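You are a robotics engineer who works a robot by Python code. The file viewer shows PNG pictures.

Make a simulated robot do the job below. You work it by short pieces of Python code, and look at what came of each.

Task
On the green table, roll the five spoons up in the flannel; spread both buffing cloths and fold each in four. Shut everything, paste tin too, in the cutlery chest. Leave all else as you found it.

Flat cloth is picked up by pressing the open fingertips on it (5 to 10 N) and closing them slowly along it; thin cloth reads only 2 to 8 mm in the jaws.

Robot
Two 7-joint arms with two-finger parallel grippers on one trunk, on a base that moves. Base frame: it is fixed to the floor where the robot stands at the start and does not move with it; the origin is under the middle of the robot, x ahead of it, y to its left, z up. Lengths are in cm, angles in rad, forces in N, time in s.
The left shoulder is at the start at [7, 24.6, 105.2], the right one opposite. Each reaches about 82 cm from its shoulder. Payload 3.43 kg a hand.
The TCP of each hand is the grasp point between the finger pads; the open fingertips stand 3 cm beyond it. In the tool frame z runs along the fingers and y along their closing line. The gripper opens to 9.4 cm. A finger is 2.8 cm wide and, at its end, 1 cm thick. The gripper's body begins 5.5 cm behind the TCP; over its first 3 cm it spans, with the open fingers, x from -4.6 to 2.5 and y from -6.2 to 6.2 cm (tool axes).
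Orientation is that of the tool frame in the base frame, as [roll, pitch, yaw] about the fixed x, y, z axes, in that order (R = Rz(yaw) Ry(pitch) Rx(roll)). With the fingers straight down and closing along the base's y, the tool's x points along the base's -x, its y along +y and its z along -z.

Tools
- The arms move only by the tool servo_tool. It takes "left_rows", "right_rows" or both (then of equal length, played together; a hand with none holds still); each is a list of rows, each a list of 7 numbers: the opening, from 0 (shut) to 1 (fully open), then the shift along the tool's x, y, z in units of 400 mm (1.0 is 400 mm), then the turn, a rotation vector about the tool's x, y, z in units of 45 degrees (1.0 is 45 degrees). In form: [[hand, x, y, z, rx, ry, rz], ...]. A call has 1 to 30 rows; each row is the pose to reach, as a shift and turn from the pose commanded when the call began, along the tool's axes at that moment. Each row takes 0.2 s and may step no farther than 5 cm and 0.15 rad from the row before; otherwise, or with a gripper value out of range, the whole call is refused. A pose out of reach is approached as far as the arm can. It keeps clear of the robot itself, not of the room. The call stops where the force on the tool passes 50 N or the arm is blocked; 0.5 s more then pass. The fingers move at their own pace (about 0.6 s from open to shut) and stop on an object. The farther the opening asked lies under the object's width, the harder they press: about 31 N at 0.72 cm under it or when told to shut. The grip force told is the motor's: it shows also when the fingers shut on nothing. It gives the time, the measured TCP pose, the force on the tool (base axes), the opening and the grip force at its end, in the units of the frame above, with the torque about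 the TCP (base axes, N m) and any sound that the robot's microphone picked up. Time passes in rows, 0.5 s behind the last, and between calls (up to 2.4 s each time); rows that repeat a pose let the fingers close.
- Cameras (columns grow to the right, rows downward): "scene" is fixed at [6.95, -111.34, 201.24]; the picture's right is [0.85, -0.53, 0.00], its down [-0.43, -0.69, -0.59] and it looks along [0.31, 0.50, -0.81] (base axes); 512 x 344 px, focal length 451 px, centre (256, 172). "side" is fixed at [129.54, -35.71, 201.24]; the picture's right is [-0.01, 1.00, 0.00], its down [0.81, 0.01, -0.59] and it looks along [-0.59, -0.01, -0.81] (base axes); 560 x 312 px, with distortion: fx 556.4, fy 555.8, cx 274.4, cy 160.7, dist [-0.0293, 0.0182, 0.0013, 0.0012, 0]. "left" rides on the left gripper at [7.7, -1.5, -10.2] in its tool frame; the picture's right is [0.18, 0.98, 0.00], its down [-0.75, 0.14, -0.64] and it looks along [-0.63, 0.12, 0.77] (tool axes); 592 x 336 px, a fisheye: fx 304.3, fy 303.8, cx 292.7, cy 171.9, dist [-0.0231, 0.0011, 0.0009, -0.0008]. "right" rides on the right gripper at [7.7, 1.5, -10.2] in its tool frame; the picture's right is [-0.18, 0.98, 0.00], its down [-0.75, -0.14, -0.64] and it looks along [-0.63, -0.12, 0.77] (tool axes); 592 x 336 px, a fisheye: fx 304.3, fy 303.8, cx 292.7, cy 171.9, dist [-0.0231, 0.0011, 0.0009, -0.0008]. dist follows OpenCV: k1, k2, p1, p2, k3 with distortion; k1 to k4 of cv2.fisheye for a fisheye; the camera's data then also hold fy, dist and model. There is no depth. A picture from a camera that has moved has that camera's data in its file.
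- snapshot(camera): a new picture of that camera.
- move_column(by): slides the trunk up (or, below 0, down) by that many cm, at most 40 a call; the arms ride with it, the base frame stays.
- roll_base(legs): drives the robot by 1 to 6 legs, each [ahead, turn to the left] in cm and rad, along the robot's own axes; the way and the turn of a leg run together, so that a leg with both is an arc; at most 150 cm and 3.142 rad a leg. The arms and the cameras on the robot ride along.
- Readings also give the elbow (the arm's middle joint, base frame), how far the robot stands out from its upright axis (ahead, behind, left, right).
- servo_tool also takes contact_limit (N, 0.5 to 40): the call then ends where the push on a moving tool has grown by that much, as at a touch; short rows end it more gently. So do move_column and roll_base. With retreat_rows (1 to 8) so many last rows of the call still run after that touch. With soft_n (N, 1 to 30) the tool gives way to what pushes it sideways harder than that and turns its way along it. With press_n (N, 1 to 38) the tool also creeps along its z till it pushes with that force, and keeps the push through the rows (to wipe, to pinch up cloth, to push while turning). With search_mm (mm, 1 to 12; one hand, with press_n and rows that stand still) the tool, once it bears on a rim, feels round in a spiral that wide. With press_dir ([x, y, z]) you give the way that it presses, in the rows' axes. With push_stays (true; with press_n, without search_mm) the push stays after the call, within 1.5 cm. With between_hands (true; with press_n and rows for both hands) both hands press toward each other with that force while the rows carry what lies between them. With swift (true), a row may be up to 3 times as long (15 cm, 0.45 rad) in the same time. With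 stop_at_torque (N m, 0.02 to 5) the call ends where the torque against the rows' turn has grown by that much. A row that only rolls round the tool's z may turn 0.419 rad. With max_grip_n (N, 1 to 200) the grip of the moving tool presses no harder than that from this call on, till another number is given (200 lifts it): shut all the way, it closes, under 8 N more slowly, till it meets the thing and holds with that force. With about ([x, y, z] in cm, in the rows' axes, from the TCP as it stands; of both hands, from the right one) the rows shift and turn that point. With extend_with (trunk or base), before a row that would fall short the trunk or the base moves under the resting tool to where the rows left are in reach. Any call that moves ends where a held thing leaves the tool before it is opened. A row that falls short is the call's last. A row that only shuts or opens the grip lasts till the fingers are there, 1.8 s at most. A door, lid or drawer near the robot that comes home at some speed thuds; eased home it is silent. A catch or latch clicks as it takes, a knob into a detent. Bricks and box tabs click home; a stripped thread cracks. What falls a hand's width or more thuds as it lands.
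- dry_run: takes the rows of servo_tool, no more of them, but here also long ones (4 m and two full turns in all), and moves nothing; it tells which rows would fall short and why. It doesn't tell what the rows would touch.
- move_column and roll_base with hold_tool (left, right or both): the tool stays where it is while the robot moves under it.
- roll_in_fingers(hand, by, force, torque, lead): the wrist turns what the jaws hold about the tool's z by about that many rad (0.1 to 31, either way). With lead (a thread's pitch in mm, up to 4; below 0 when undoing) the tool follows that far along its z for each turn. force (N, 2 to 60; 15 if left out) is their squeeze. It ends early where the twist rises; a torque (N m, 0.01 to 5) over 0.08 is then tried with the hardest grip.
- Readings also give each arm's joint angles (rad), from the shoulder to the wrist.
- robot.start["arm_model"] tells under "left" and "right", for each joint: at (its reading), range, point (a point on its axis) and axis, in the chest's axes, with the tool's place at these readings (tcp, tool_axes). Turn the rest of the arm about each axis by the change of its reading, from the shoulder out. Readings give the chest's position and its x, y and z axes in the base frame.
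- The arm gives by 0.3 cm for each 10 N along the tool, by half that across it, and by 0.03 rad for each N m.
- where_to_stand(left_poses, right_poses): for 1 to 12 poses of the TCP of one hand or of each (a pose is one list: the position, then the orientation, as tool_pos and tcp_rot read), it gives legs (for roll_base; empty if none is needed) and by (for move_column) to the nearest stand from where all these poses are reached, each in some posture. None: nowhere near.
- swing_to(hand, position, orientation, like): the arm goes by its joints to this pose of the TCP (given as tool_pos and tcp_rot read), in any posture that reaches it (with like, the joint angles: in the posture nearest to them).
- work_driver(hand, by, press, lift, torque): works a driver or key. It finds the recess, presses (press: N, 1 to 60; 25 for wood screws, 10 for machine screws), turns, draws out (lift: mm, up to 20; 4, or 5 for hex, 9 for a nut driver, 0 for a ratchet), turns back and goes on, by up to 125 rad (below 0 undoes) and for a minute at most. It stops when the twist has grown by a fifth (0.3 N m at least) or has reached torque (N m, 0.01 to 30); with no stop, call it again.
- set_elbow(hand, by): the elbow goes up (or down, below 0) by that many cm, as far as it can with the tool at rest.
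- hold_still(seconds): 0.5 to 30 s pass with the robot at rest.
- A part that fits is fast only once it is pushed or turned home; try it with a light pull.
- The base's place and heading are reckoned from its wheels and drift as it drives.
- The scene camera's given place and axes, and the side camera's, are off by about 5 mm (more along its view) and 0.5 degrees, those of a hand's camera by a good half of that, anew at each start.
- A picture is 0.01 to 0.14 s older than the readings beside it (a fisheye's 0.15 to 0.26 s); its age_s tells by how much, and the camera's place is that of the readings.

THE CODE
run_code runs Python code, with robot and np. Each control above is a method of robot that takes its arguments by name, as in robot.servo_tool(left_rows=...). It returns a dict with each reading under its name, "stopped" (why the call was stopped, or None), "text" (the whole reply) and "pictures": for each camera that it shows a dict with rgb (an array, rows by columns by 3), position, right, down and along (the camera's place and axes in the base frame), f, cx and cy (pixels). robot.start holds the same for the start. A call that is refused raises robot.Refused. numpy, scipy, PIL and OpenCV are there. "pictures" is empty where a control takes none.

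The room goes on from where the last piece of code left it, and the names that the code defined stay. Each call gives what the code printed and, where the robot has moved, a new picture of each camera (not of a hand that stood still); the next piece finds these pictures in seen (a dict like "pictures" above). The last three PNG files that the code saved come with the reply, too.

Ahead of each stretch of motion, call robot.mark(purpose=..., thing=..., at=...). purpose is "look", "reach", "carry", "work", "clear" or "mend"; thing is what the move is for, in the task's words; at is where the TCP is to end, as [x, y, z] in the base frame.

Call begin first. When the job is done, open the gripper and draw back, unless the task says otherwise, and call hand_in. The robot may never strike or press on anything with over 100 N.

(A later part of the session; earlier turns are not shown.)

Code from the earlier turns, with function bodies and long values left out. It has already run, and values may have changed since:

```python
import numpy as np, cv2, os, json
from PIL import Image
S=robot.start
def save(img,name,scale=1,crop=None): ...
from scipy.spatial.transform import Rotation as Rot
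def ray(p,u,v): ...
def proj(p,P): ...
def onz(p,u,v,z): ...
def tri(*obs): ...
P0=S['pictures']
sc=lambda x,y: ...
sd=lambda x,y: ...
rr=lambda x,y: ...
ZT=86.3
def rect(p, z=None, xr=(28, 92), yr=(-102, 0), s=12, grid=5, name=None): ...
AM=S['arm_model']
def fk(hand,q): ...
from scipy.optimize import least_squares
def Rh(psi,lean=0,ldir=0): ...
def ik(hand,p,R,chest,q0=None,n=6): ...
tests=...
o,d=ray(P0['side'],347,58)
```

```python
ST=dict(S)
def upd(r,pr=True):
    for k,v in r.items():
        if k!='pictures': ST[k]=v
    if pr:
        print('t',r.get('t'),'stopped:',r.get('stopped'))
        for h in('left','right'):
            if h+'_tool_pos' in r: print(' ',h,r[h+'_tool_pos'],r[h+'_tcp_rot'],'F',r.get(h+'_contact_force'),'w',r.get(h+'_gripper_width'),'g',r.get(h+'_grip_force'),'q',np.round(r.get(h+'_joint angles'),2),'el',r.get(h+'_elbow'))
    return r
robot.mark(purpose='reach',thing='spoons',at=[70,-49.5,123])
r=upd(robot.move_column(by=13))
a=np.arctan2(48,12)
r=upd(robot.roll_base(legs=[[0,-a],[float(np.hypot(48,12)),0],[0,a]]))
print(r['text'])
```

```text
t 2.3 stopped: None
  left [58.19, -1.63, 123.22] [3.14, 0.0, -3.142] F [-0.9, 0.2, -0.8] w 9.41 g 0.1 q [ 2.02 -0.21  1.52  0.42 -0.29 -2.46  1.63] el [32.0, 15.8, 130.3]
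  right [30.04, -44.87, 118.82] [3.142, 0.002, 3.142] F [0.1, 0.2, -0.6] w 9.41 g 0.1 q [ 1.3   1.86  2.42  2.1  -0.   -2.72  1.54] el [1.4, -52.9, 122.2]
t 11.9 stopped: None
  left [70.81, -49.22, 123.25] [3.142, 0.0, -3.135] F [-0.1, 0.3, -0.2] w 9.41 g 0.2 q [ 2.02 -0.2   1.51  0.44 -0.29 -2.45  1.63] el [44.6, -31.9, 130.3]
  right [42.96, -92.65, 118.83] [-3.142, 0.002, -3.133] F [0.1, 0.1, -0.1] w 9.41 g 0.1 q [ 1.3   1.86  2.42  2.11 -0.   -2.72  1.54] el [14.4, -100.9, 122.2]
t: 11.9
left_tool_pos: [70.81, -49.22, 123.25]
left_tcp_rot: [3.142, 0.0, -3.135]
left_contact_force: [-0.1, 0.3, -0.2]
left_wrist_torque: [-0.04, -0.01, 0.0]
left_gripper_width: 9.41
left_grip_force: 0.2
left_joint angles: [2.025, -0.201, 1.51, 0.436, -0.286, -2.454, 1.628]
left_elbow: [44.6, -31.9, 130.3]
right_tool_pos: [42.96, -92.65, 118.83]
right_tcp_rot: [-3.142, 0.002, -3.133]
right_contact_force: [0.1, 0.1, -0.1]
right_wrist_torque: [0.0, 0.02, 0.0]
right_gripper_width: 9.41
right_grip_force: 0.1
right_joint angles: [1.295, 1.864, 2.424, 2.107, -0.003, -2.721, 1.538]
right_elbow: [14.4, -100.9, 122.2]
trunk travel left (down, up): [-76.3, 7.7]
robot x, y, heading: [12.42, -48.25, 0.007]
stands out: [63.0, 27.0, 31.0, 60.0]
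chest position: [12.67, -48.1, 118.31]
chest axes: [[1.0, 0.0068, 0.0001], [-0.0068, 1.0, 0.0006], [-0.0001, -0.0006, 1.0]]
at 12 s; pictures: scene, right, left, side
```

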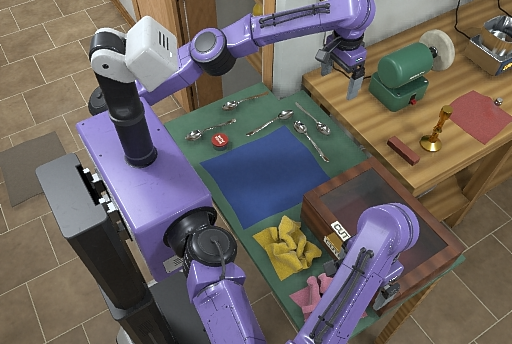

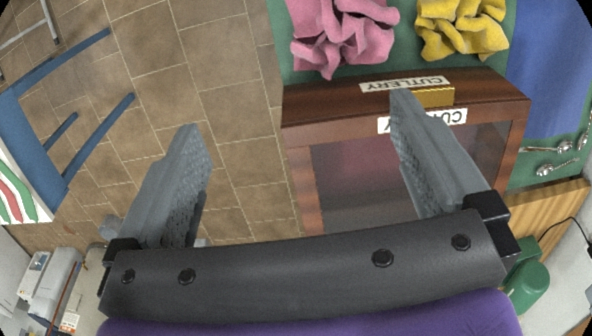

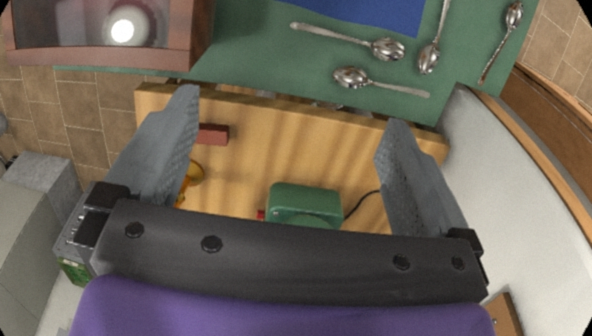

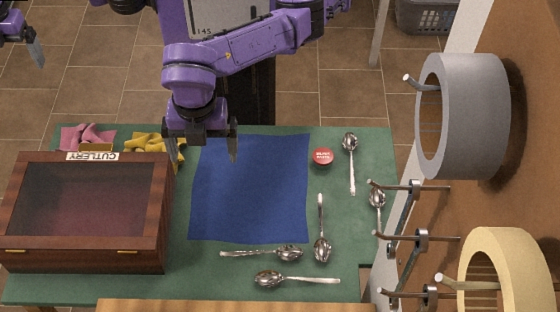

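```python
from scipy.spatial.transform import Slerp
from scipy.interpolate import PchipInterpolator
P1=dict(seen)
rect(P1['left'],xr=(55,92),yr=(-70,0),s=16,name='a.png')
rect(P1['right'],xr=(35,85),yr=(-102,-30),s=16,name='b.png')
def cur(h):
    return np.array(ST[h+'_tool_pos'],float),Rot.from_euler('xyz',ST[h+'_tcp_rot']).as_matrix()
OP={'left':1.0,'right':1.0}
def mkrows(h,poses):
    p0,R0=cur(h);rows=[]
    for p,R,g in poses:
        rows.append([float(np.clip(g,0,1))]+list(R0.T@(np.array(p)-p0)/40)+list(Rot.from_matrix(R0.T@R).as_rotvec()/(np.pi/4)))
    return [[float(x) for x in r] for r in rows]
def plan(W,v=3.2,w=0.125,nmin=2,ease=True):
    """W: {hand:[(pos,R,opening_cm),...]} equal lengths; None keeps the former value. Smooth path through the points."""
    D={};segs=None
    for h,L in W.items():
        p,R=cur(h);g=OP[h];ps=[p];Rs=[R];gs=[g]
        for a,b,c in L:
            ps.append(np.array(a,float) if a is not None else ps[-1]);Rs.append(b if b is not None else Rs[-1]);gs.append(c/9.41 if c is not None else gs[-1])
        rv=[Rot.from_matrix(Rs[i+1]@Rs[i].T).as_rotvec() for i in range(len(L))]
        s=np.array([max(np.linalg.norm(ps[i+1]-ps[i])/v,np.linalg.norm(rv[i])/w,.3) for i in range(len(L))])
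        segs=s if segs is None else np.maximum(segs,s);D[h]=(np.array(ps),Rs,np.array(gs))
    T=np.r_[0,np.cumsum(segs)]
    n=max(nmin,int(np.ceil(T[-1]+(1.5 if ease else 0))))
    while True:
        u=np.arange(n+1)/n
        if ease:
            vel=np.minimum(1,np.minimum((np.arange(n)+1)/2.2,(n-np.arange(n))/2.6));u=np.r_[0,np.cumsum(vel)]/vel.sum()
        t=np.clip(u*T[-1],0,T[-1]);out={};ok=True
        for h,(ps,Rs,gs) in D.items():
            pp=PchipInterpolator(T,ps)(t);RR=Slerp(T,Rot.from_matrix(Rs))(t);gg=np.interp(t,T,gs)
            if np.linalg.norm(np.diff(pp,axis=0),axis=1).max()>4.9 or (RR[1:]*RR[:-1].inv()).magnitude().max()>.147: ok=False
            out[h]=[(pp[i],RR[i].as_matrix(),gg[i]) for i in range(1,n+1)]
        if ok: return out
        n+=1
LAST={}
def play(out,pr=True,hold=0,**kw):
    out={h:list(L)+[L[-1]]*hold for h,L in out.items()}
    n=len(next(iter(out.values())));k=int(np.ceil(n/30));m=int(np.ceil(n/k))
    for i in range(0,n,m):
        r=robot.servo_tool(**{h+'_rows':mkrows(h,L[i:i+m]) for h,L in out.items()},**kw)
        upd(r,pr and (i+m>=n or r['stopped'] is not None))
        for h,L in out.items(): OP[h]=L[min(i+m,n)-1][2]
        LAST.update(r['pictures'])
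        if r['stopped']: print(r['text'][:400]);break
    return r
def go(v=3.2,w=.125,hold=0,pr=True,nmin=2,left=None,right=None,**kw):
    W={h:L for h,L in(('left',left),('right',right)) if L is not None}
    return play(plan(W,v,w,nmin),pr,hold,**kw)
def dry(left=None,right=None,v=3.2,w=.125):
    W={h:L for h,L in(('left',left),('right',right)) if L is not None}
    out=plan(W,v,w);n=len(next(iter(out.values())));idx=np.unique(np.linspace(0,n-1,min(n,30)).round().astype(int))
    r=robot.dry_run(**{h+'_rows':mkrows(h,[L[i] for i in idx]) for h,L in out.items()});print(n,'rows;',r['text']);return r
def grip(n=3,pr=True,left=None,right=None,**kw):
    a={h+'_rows':[[g/9.41,0,0,0,0,0,0]]*n for h,g in(('left',left),('right',right)) if g is not None}
    r=upd(robot.servo_tool(**a,**kw),pr);LAST.update(r['pictures'])
    for h,g in(('left',left),('right',right)):
        if g is not None: OP[h]=g/9.41
    return r
r=dry(left=[([72.5,-38,97],Rh(90),3.5)])
print(r.keys())
```

```text
15 rows; every row is in reach
dict_keys(['stopped', 'text', 'every row is in reach', 'pictures'])
at 12 s; pictures: scene, side, a.png, b.png
```

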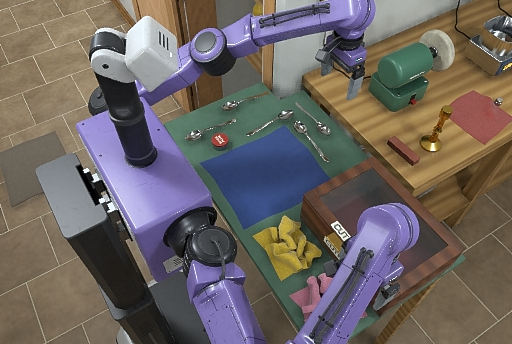

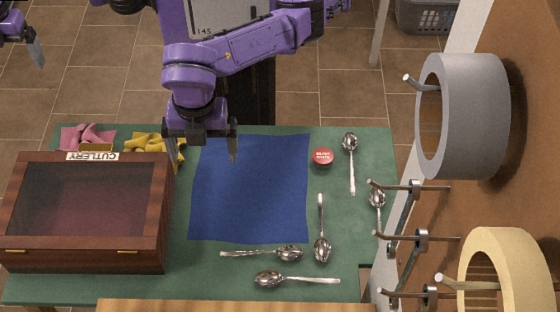

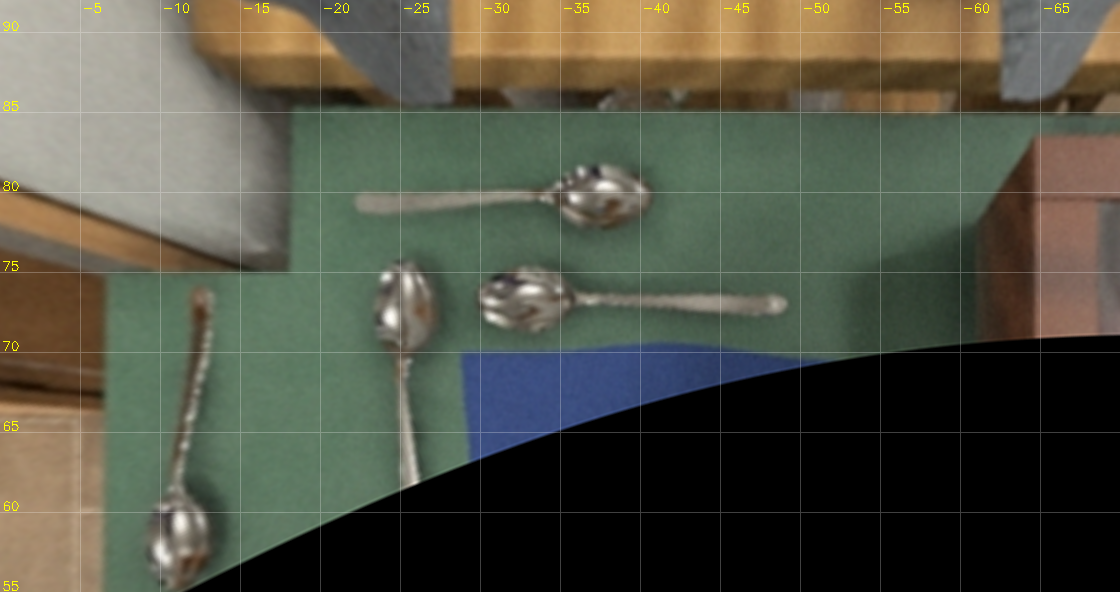

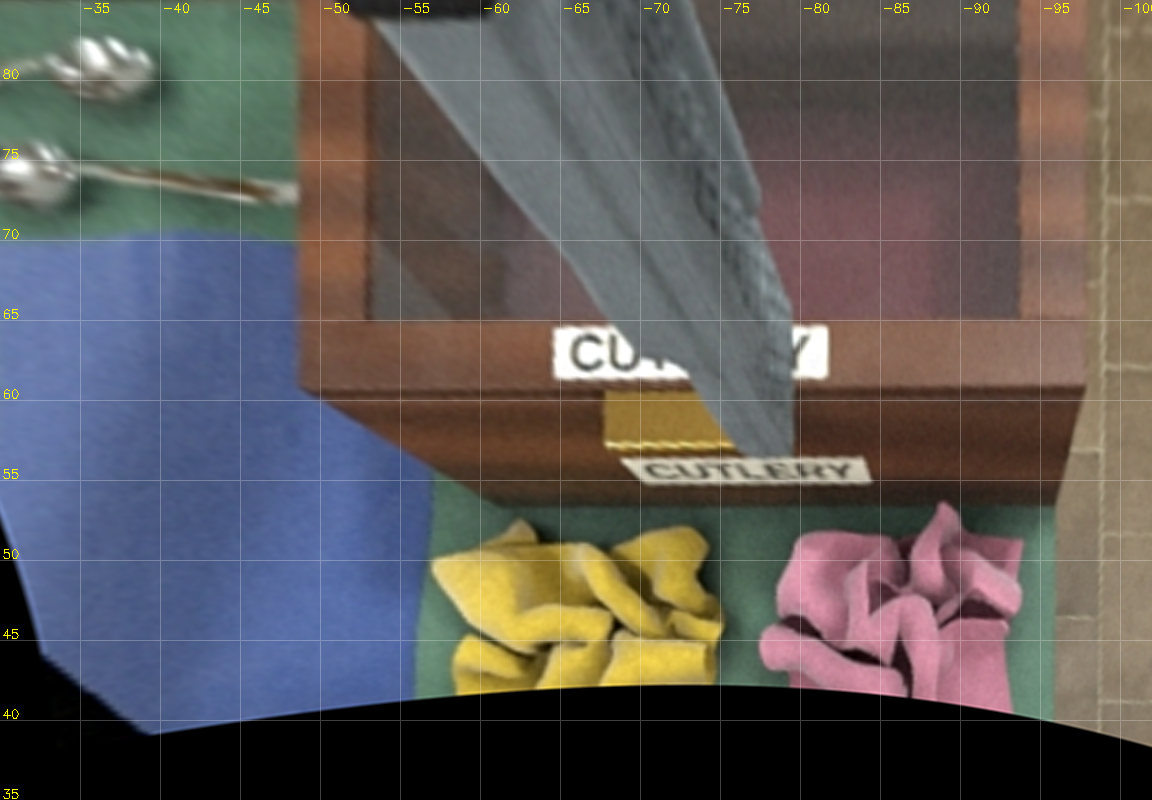

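```python
robot.mark(purpose='reach',thing='first spoon',at=[72.9,-38,89.6])
r=go(left=[([72.9,-38,96],Rh(90),3.2)])
pL=r['pictures']['left']
save(pL['rgb'],'a.png',2.3)
rect(pL,z=87.7,xr=(62,86),yr=(-50,-18),s=36,grid=1,name='b.png')
```

```text
t 15.7 stopped: None
  left [72.94, -37.94, 95.96] [-3.136, 0.0, 1.571] F [-0.2, 0.0, 0.3] w 3.08 g 0.2 q [ 1.37  0.34  1.8   1.16 -1.14 -2.02 -0.12] el [47.3, -16.4, 113.3]
  right [42.94, -92.63, 118.84] [-3.142, 0.002, -3.135] F [-0.1, -0.2, -0.2] w 9.41 g 0.0 q [ 1.3   1.86  2.42  2.11 -0.   -2.72  1.54] el [14.4, -100.9, 122.2]
Traceback (most recent call last):
  File "code8", line 4, in <module>
    pL=r['pictures']['left']
       ~~~~~~~~~~~~~^^^^^^^^
KeyError: 'left'
at 16 s; pictures: scene, left, side
```

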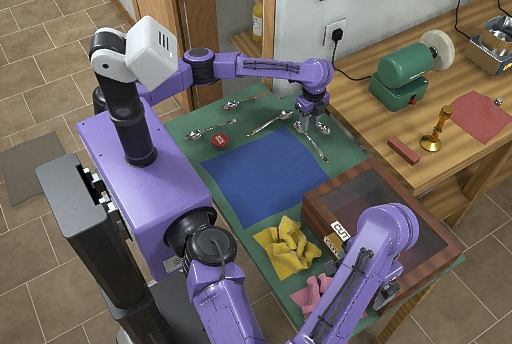

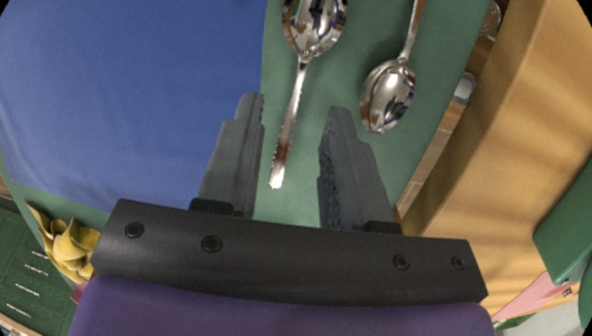

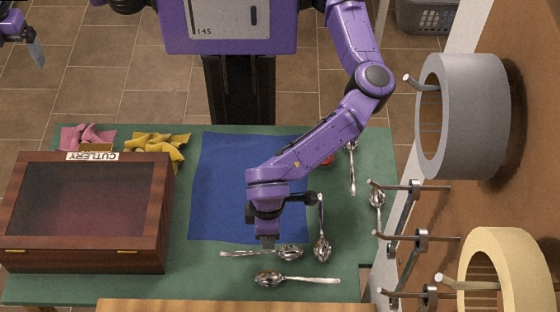

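```python
P2=dict(seen);pL=seen['left']
def toolpts(h,pts):
    p,R=cur(h);return p+np.array(pts,float)@R.T
def mark_img(p,pts,name,scale=3,crop=None):
    im=p['rgb'];x0=y0=0
    if crop: x0,y0,x1,y1=crop;im=im[y0:y1,x0:x1]
    im=cv2.resize(np.ascontiguousarray(im),None,fx=scale,fy=scale,interpolation=cv2.INTER_CUBIC)
    if pts is not None:
        for u,v in proj(p,pts): cv2.circle(im,(int((u-x0+.5)*scale),int((v-y0+.5)*scale)),3,(255,0,0),-1)
    Image.fromarray(im).save(name)
w=ST['left_gripper_width']/2
mark_img(pL,toolpts('left',[[sx*1.4,sy*(w+d),3] for sx in(-1,1) for sy in(-1,1) for d in(0,1)]),'a.png',4,(170,0,470,240))
rect(pL,z=87.8,xr=(64,84),yr=(-52,-28),s=40,grid=1,name='b.png')
save(P1['left']['rgb'],'c.png',4,(270,0,560,130))
```

```text
at 16 s; pictures: a.png, b.png, c.png
```

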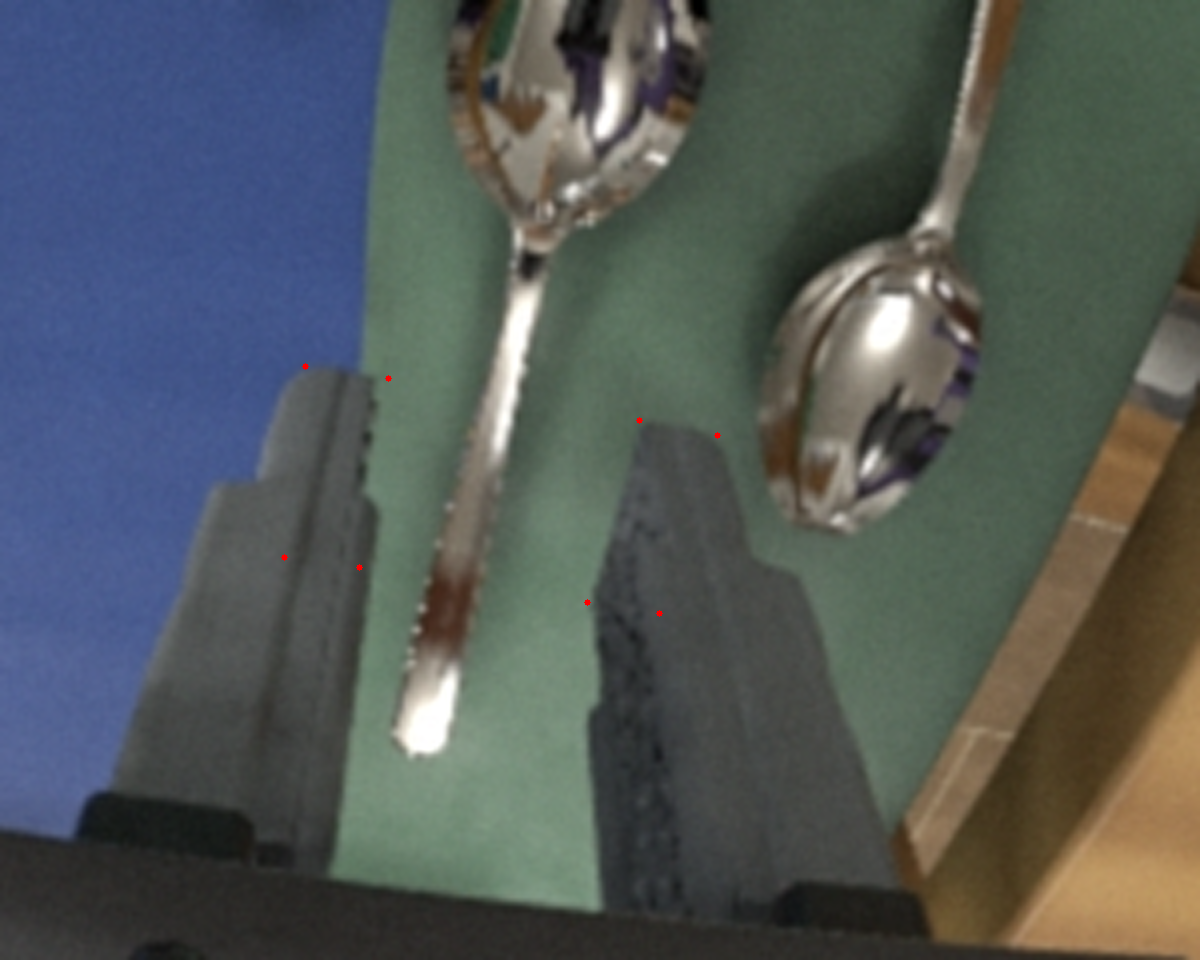

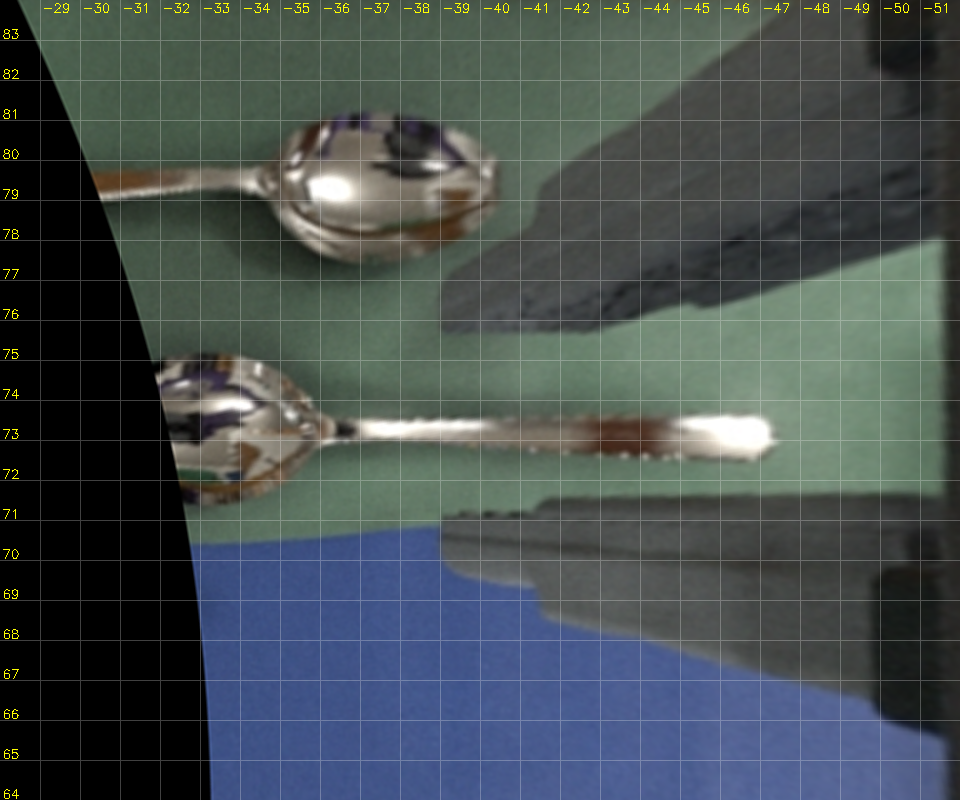

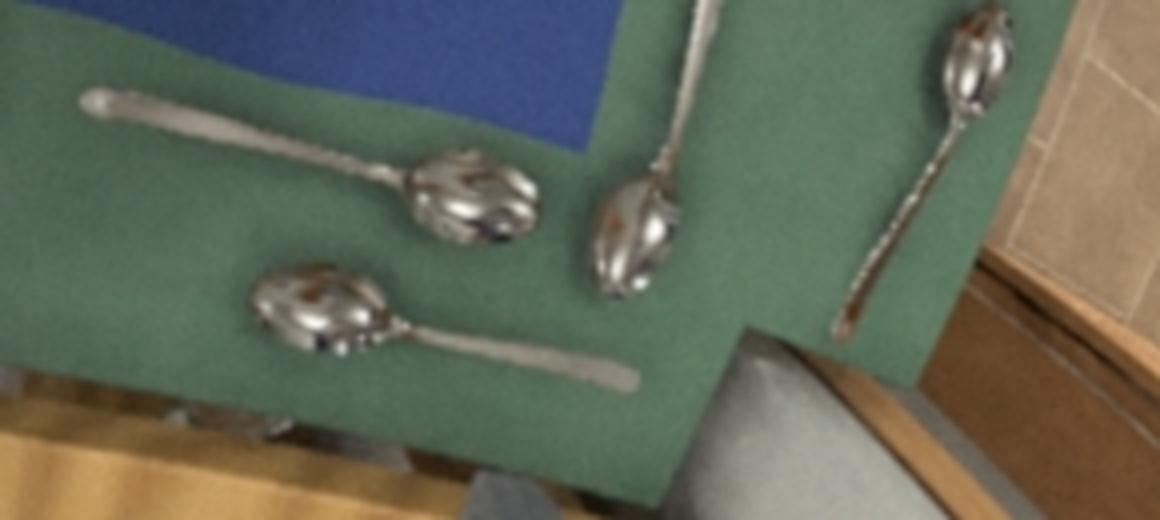

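```python
def px(p,scale,x0,y0): return lambda x,y:(p,x0+(x+.5)/scale-.5,y0+(y+.5)/scale-.5)
a=px(P2['left'],4,170,0);c=px(P1['left'],4,270,0)
print('D neck',tri(a(538,236),c(403,182),sd(832,456)))
print('D tip',tri(a(418,755),c(80,100),sd(659,461)))
print('E neck',tri(a(931,238),c(392,323),sd(846,534)))
print('E bowl tip',tri(a(825,532),c(250,298),sd(764,538)))
print('E end',tri(c(640,380),sd(1021,543),sc(502,130)))
print('D bowl tip',tri(c(540,212),sd(909,458),sc(499,203)))
l0=px(P0['left'],2.3,0,0)
print('C neck',tri(c(661,172),sd(965,414),l0(238,227),sc(433,191)),'end',tri(l0(235,14),sd(960,279),sc(304,262)),'bowl tip',tri(c(613,297),l0(252,306),sd(969,487)))
print('B neck',tri(c(962,116),l0(452,108),sd(1134,324),sc(273,131)),'end',tri(c(838,338),sc(395,90)),'bowl tip',tri(c(993,4),sc(207,153)))
a1=px(P1['scene'],1,0,0)
print('A neck',onz(*sd(1052,153),87.8),'end',tri(l0(363,22),sd(1058,287),sc(266,201)),'bowl tip',onz(*sd(1048,96),87.6), 'neck2',tri(sd(1052,153),rr(1181,315)))
print('corner',tri(c(587,154),l0(217,221),sd(927,429),sc(459,222)))
```

```text
D neck (array([ 73.06, -36.15,  88.  ]), [0.21, 0.31, 0.3])
D tip (array([ 72.98, -49.03,  86.36]), [0.36, 0.15, 0.34])
E neck (array([ 79.19, -34.82,  87.9 ]), [0.35, 0.25, 0.16])
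E bowl tip (array([ 79.48, -40.82,  87.6 ]), [0.26, 0.18, 0.18])
E end (array([ 78.94, -22.08,  86.32]), [0.24, 0.14, 0.12])
D bowl tip (array([ 72.75, -30.26,  87.74]), [0.2, 0.08, 0.14])
C neck (array([ 69.19, -25.76,  87.57]), [0.23, 0.28, 0.29, 0.25]) end (array([ 56.26, -25.69,  86.33]), [0.51, 0.35, 0.28]) bowl tip (array([ 75.2 , -25.72,  87.53]), [0.21, 0.16, 0.22])
B neck (array([ 61.05, -12.18,  87.66]), [0.11, 0.3, 0.27, 0.33]) end (array([ 74.13, -11.85,  85.22]), [0.03, 0.03]) bowl tip (array([ 55.16, -11.15,  86.4 ]), [0.28, 0.28])
A neck [ 43.952019   -17.59218767  87.8       ] end (array([ 56.95, -17.81,  86.22]), [0.45, 0.43, 0.34]) bowl tip [ 37.55905111 -17.49936048  87.6       ] neck2 (array([ 44.41, -17.69,  88.4 ]), [0.0, 0.0])
corner (array([ 69.81, -28.59,  86.01]), [0.17, 0.34, 0.38, 0.22])
at 16 s; pictures: none, as the robot has not moved
```

```python
r=go(left=[([73.15,-38.3,89.9],Rh(90),2.4)],v=2.5)
r=grip(2,left=0)
PG1=robot.snapshot(camera='left')['pictures']['left']
robot.mark(purpose='carry',thing='first spoon',at=[59.3,-41.1,90.3])
r=go(left=[([72.3,-38.4,93],None,None),([61,-40.8,93.5],Rh(95.7),None),([59.32,-41.1,90.9],Rh(95.7),None)],v=2.8)
save(PG1['rgb'],'a.png',2.3)
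```

```text
t 17.1 stopped: None
  left [73.16, -38.33, 89.93] [3.135, -0.002, 1.571] F [-0.4, 0.2, 0.3] w 2.58 g 0.1 q [ 1.28  0.3   1.78  1.1  -1.28 -1.87 -0.21] el [46.9, -17.3, 110.6]
  right [42.94, -92.63, 118.84] [-3.142, 0.002, -3.135] F [-0.2, -0.1, -0.2] w 9.41 g 0.1 q [ 1.29  1.86  2.43  2.1  -0.   -2.72  1.54] el [14.4, -100.9, 122.2]
t 17.9 stopped: None
  left [73.17, -38.33, 89.9] [3.135, -0.002, 1.571] F [-0.5, 0.1, 0.6] w 0.55 g 30.7 q [ 1.28  0.3   1.78  1.1  -1.28 -1.87 -0.21] el [46.9, -17.3, 110.6]
  right [42.94, -92.62, 118.84] [-3.142, 0.002, -3.135] F [-0.3, 0.0, -0.2] w 9.41 g 0.0 q [ 1.29  1.86  2.43  2.11 -0.   -2.72  1.54] el [14.4, -100.9, 122.2]
t 20.1 stopped: None
  left [59.31, -41.05, 90.95] [-3.14, 0.004, 1.665] F [0.2, 0.0, -0.1] w 0.55 g 31.1 q [ 1.27  0.54  1.67  1.77 -1.22 -1.9   0.34] el [44.7, -10.8, 110.9]
  right [42.94, -92.62, 118.84] [-3.142, 0.002, -3.135] F [0.0, 0.2, -0.1] w 9.41 g 0.1 q [ 1.3   1.86  2.42  2.11 -0.   -2.72  1.54] el [14.4, -100.9, 122.2]
at 20 s; pictures: scene, left, side, a.png
```

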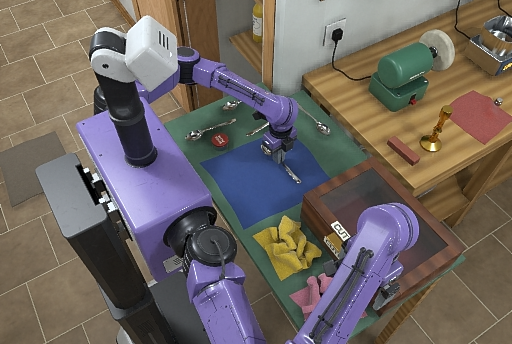

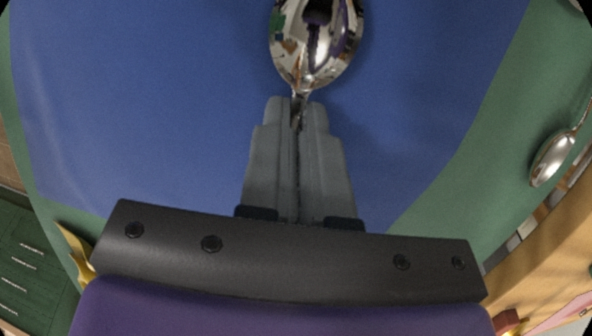

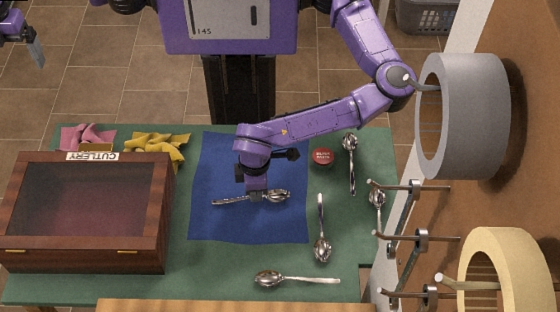

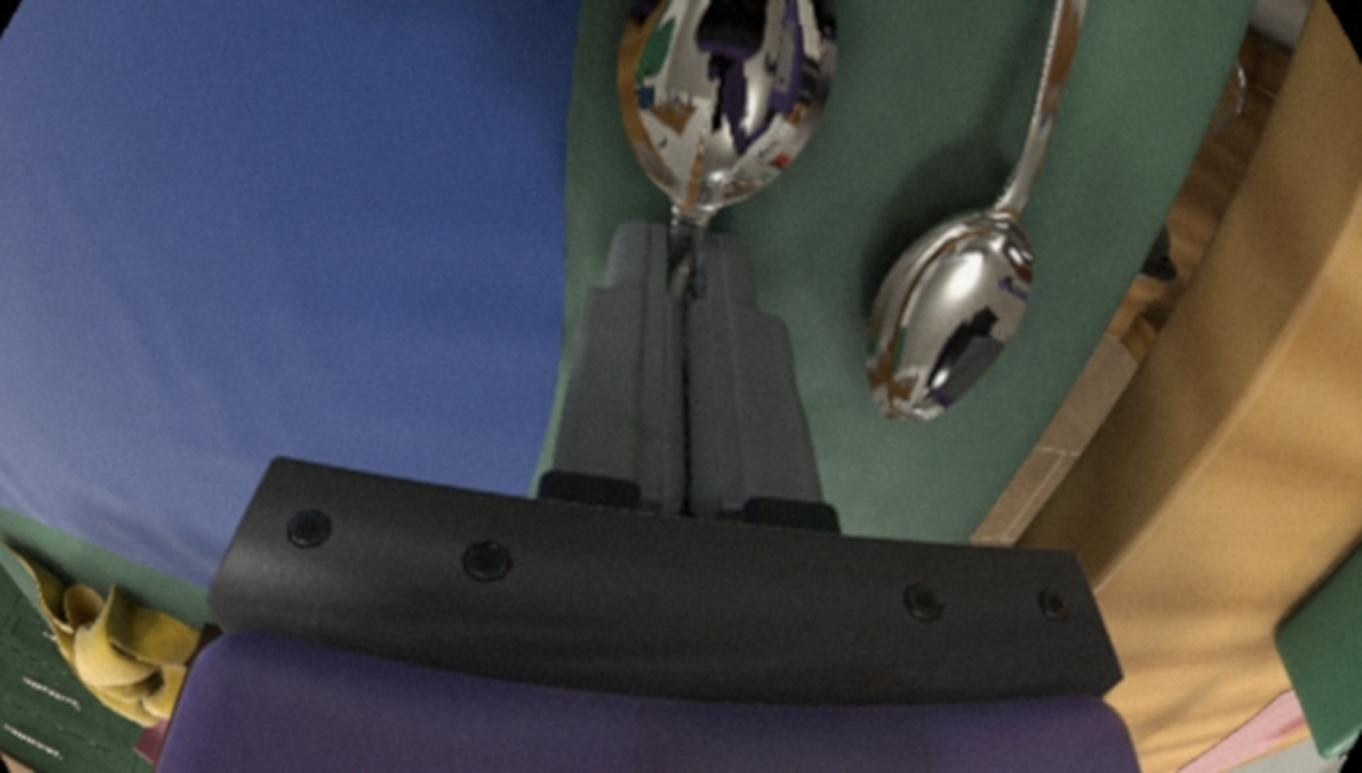

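```python
r=go(left=[([59.32,-41.1,90.25],Rh(95.7),None)],v=1.5)
r=grip(1,left=1.8)
PP1=robot.snapshot(camera='left')['pictures']['left']
robot.mark(purpose='reach',thing='second spoon',at=[46.2,-17.7,89.9])
W=[([59.3,-41,94],Rh(95.7),1.8),([53,-29,97],Rh(138),2.6),([46.2,-17.7,94],Rh(179.4),2.8)]
dry(left=W+[([46.2,-17.7,89.9],None,None)])
r=go(left=W)
pL=robot.snapshot(camera='left')['pictures']['left']
rect(pL,z=87.8,xr=(36,60),yr=(-28,-8),s=40,grid=1,name='b.png')
save(PP1['rgb'],'a.png',2)
```

```text
t 20.9 stopped: None
  left [59.34, -41.1, 90.29] [3.14, -0.004, 1.676] F [-0.3, 0.2, -0.2] w 0.55 g 30.6 q [ 1.27  0.54  1.66  1.76 -1.24 -1.89  0.35] el [44.7, -10.9, 110.7]
  right [42.95, -92.63, 118.83] [-3.142, 0.002, -3.135] F [-0.2, 0.1, -0.1] w 9.41 g 0.0 q [ 1.3   1.86  2.42  2.11 -0.   -2.72  1.54] el [14.4, -100.9, 122.2]
t 21.5 stopped: None
  left [59.34, -41.11, 90.27] [3.14, -0.004, 1.676] F [-0.4, 0.0, 0.0] w 1.77 g 0.1 q [ 1.27  0.54  1.66  1.76 -1.24 -1.89  0.34] el [44.7, -10.9, 110.7]
  right [42.94, -92.63, 118.84] [-3.142, 0.002, -3.135] F [0.2, 0.1, -0.2] w 9.41 g 0.1 q [ 1.3   1.86  2.42  2.11 -0.   -2.72  1.54] el [14.4, -100.9, 122.2]
16 rows; every row is in reach
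t 25.1 stopped: None
  left [46.24, -17.65, 93.94] [-3.14, 0.003, 3.131] F [0.4, -0.3, 0.1] w 2.67 g 0.1 q [ 1.43  1.57  1.51  2.42 -1.2  -1.73  1.38] el [22.4, 5.6, 117.8]
  right [42.94, -92.61, 118.84] [-3.142, 0.002, -3.135] F [-0.2, 0.3, -0.1] w 9.41 g 0.0 q [ 1.3   1.86  2.42  2.11 -0.01 -2.72  1.54] el [14.4, -100.9, 122.3]
at 25 s; pictures: scene, left, side, b.png, a.png
```

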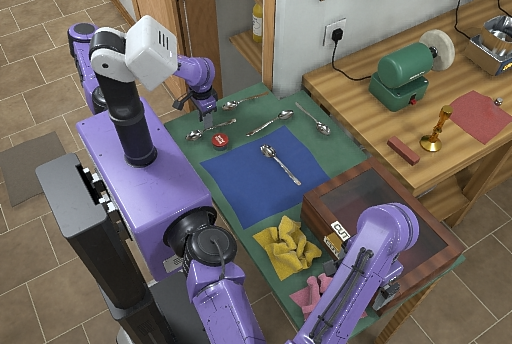

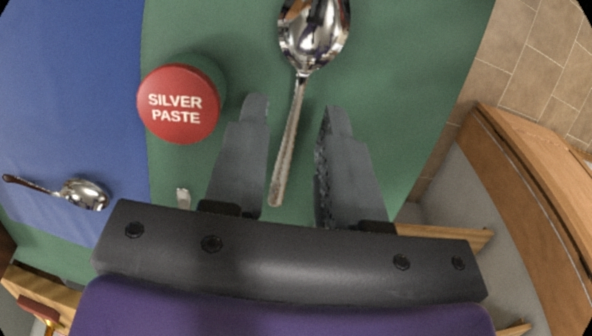

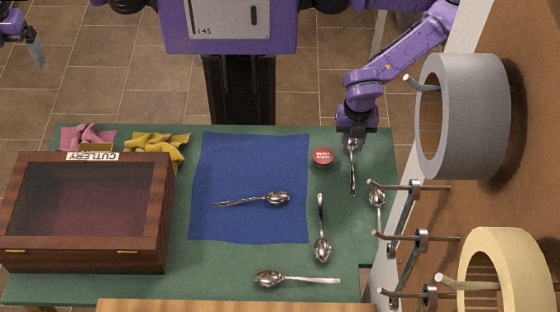

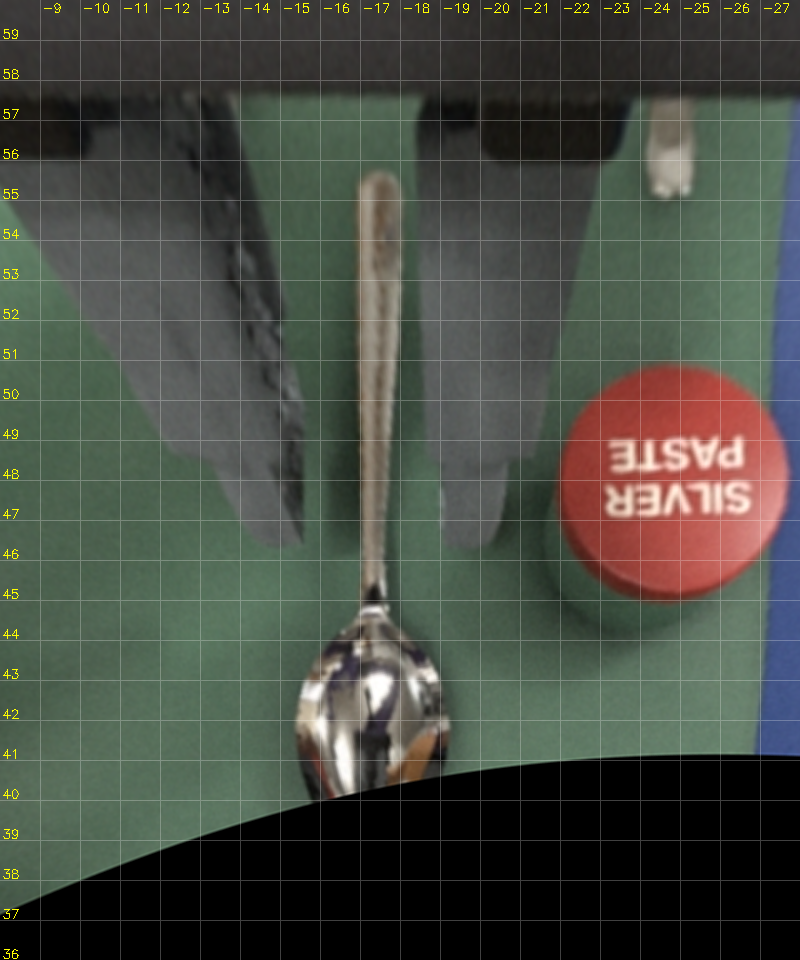

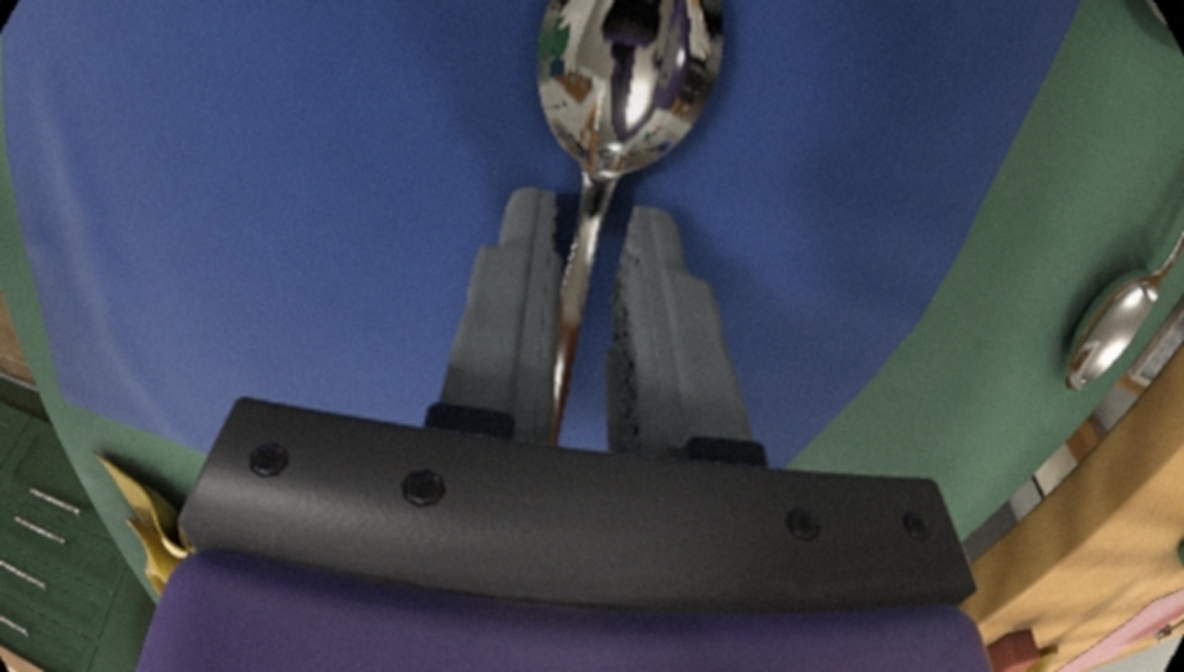

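```python
r=go(left=[([46.8,-17.4,89.9],Rh(180),2.4)],v=2.2,pr=False)
r=grip(2,left=0)
PG2=robot.snapshot(camera='left')['pictures']['left']
robot.mark(purpose='carry',thing='second spoon',at=[59.3,-41.1,91.15])
r=go(left=[([46.9,-17.8,94.5],None,None),([53,-29,96],Rh(138),None),([59.0,-40.6,94.5],Rh(97),None),([59.33,-41.1,92.3],Rh(95.9),None)])
r=go(left=[([59.33,-41.1,91.15],Rh(95.9),None)],v=.5,contact_limit=3)
PH2=robot.snapshot(camera='left')['pictures']['left']
im=np.hstack([p['rgb'][0:170,220:400] for p in(PG1,PG2,PH2)]);save(im,'a.png',2.5)
```

```text
t 27.2 stopped: None
  left [46.76, -17.47, 89.89] [3.14, -0.005, 3.138] F [-0.6, 0.2, 0.4] w 0.55 g 30.9 q [ 1.37  1.52  1.44  2.36 -1.34 -1.61  1.35] el [23.7, 5.4, 117.1]
  right [42.93, -92.62, 118.84] [-3.142, 0.002, -3.135] F [-0.1, 0.0, -0.1] w 9.41 g 0.1 q [ 1.3   1.86  2.42  2.11 -0.01 -2.72  1.54] el [14.4, -100.9, 122.3]
t 31.0 stopped: None
  left [59.42, -41.05, 92.37] [3.14, 0.0, 1.676] F [-0.6, 0.3, -0.8] w 0.55 g 30.5 q [ 1.31  0.55  1.67  1.78 -1.18 -1.92  0.37] el [44.9, -10.7, 111.8]
  right [42.95, -92.63, 118.84] [-3.142, 0.002, -3.135] F [0.2, 0.1, -0.3] w 9.41 g 0.1 q [ 1.3   1.86  2.42  2.11 -0.   -2.72  1.54] el [14.4, -100.9, 122.2]
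t 32.2 stopped: None
  left [59.34, -41.1, 91.14] [3.14, 0.0, 1.677] F [-0.3, -0.2, -0.3] w 0.55 g 30.8 q [ 1.29  0.54  1.66  1.77 -1.21 -1.89  0.35] el [44.8, -10.8, 111.3]
  right [42.95, -92.63, 118.84] [-3.142, 0.002, -3.135] F [0.0, 0.1, -0.2] w 9.41 g 0.1 q [ 1.3   1.86  2.42  2.11 -0.   -2.72  1.54] el [14.4, -100.9, 122.2]
at 32 s; pictures: scene, left, side, a.png
```

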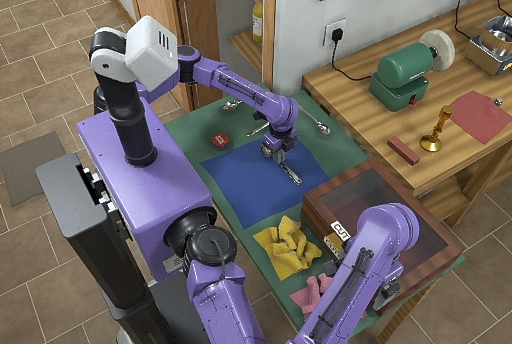

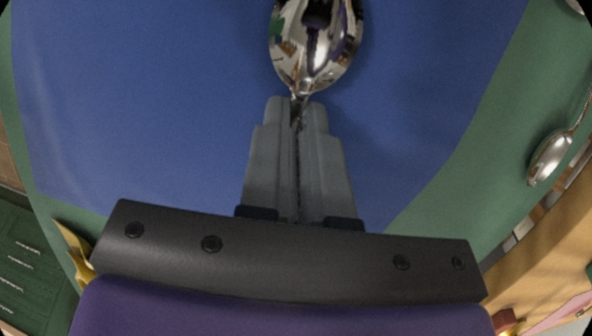

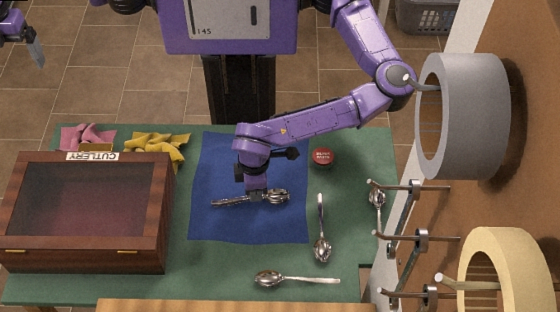

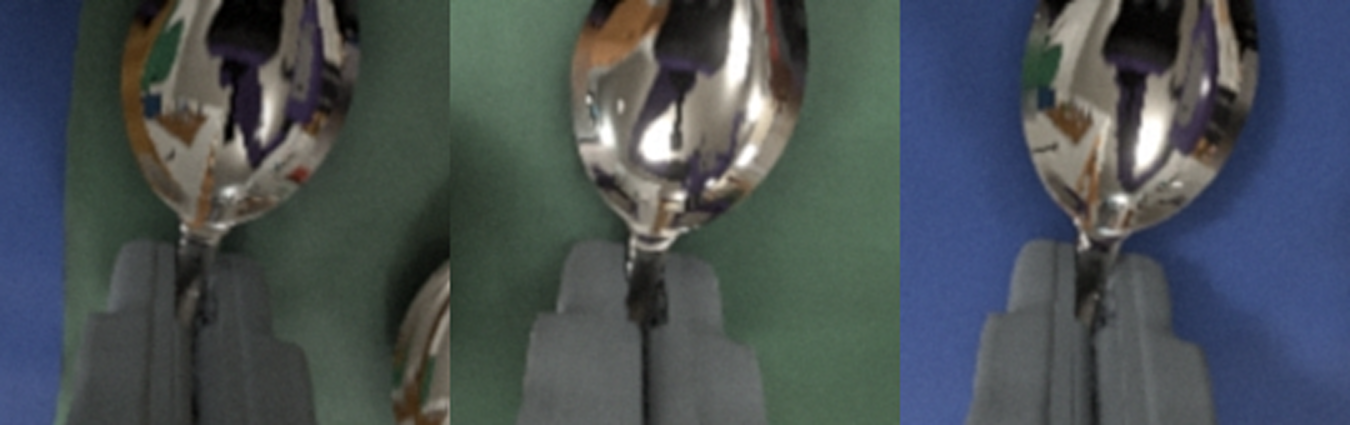

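```python
r=grip(1,left=1.8,pr=False)
PP2=robot.snapshot(camera='left')['pictures']['left']
robot.mark(purpose='reach',thing='third spoon',at=[63.4,-12.1,89.9])
r=go(left=[([59.3,-41,94.5],Rh(95.9),1.8),([60.5,-26,96.5],Rh(138),2.6),([63.4,-12.1,94],Rh(178),2.8)])
pL=robot.snapshot(camera='left')['pictures']['left']
rect(pL,z=87.8,xr=(54,78),yr=(-28,-4),s=36,grid=1,name='b.png')
save(PP2['rgb'],'a.png',3,(170,0,470,240))
save(robot.snapshot(camera='side')['pictures']['side']['rgb'],'c.png',7,(185,160,325,250))
```

```text
t 36.3 stopped: None
  left [63.39, -12.08, 93.94] [-3.141, 0.0, 3.101] F [-0.2, -0.3, -0.1] w 2.67 g 0.1 q [ 1.36  1.17  1.68  1.71 -1.1  -1.8   1.05] el [33.1, 2.21, 115.9]
  right [42.94, -92.6, 118.85] [-3.142, 0.002, -3.135] F [0.1, 0.1, -0.3] w 9.41 g 0.1 q [ 1.31  1.86  2.4   2.11 -0.02 -2.71  1.53] el [14.3, -100.9, 122.4]
at 36 s; pictures: scene, left, side, b.png, a.png, c.png
```

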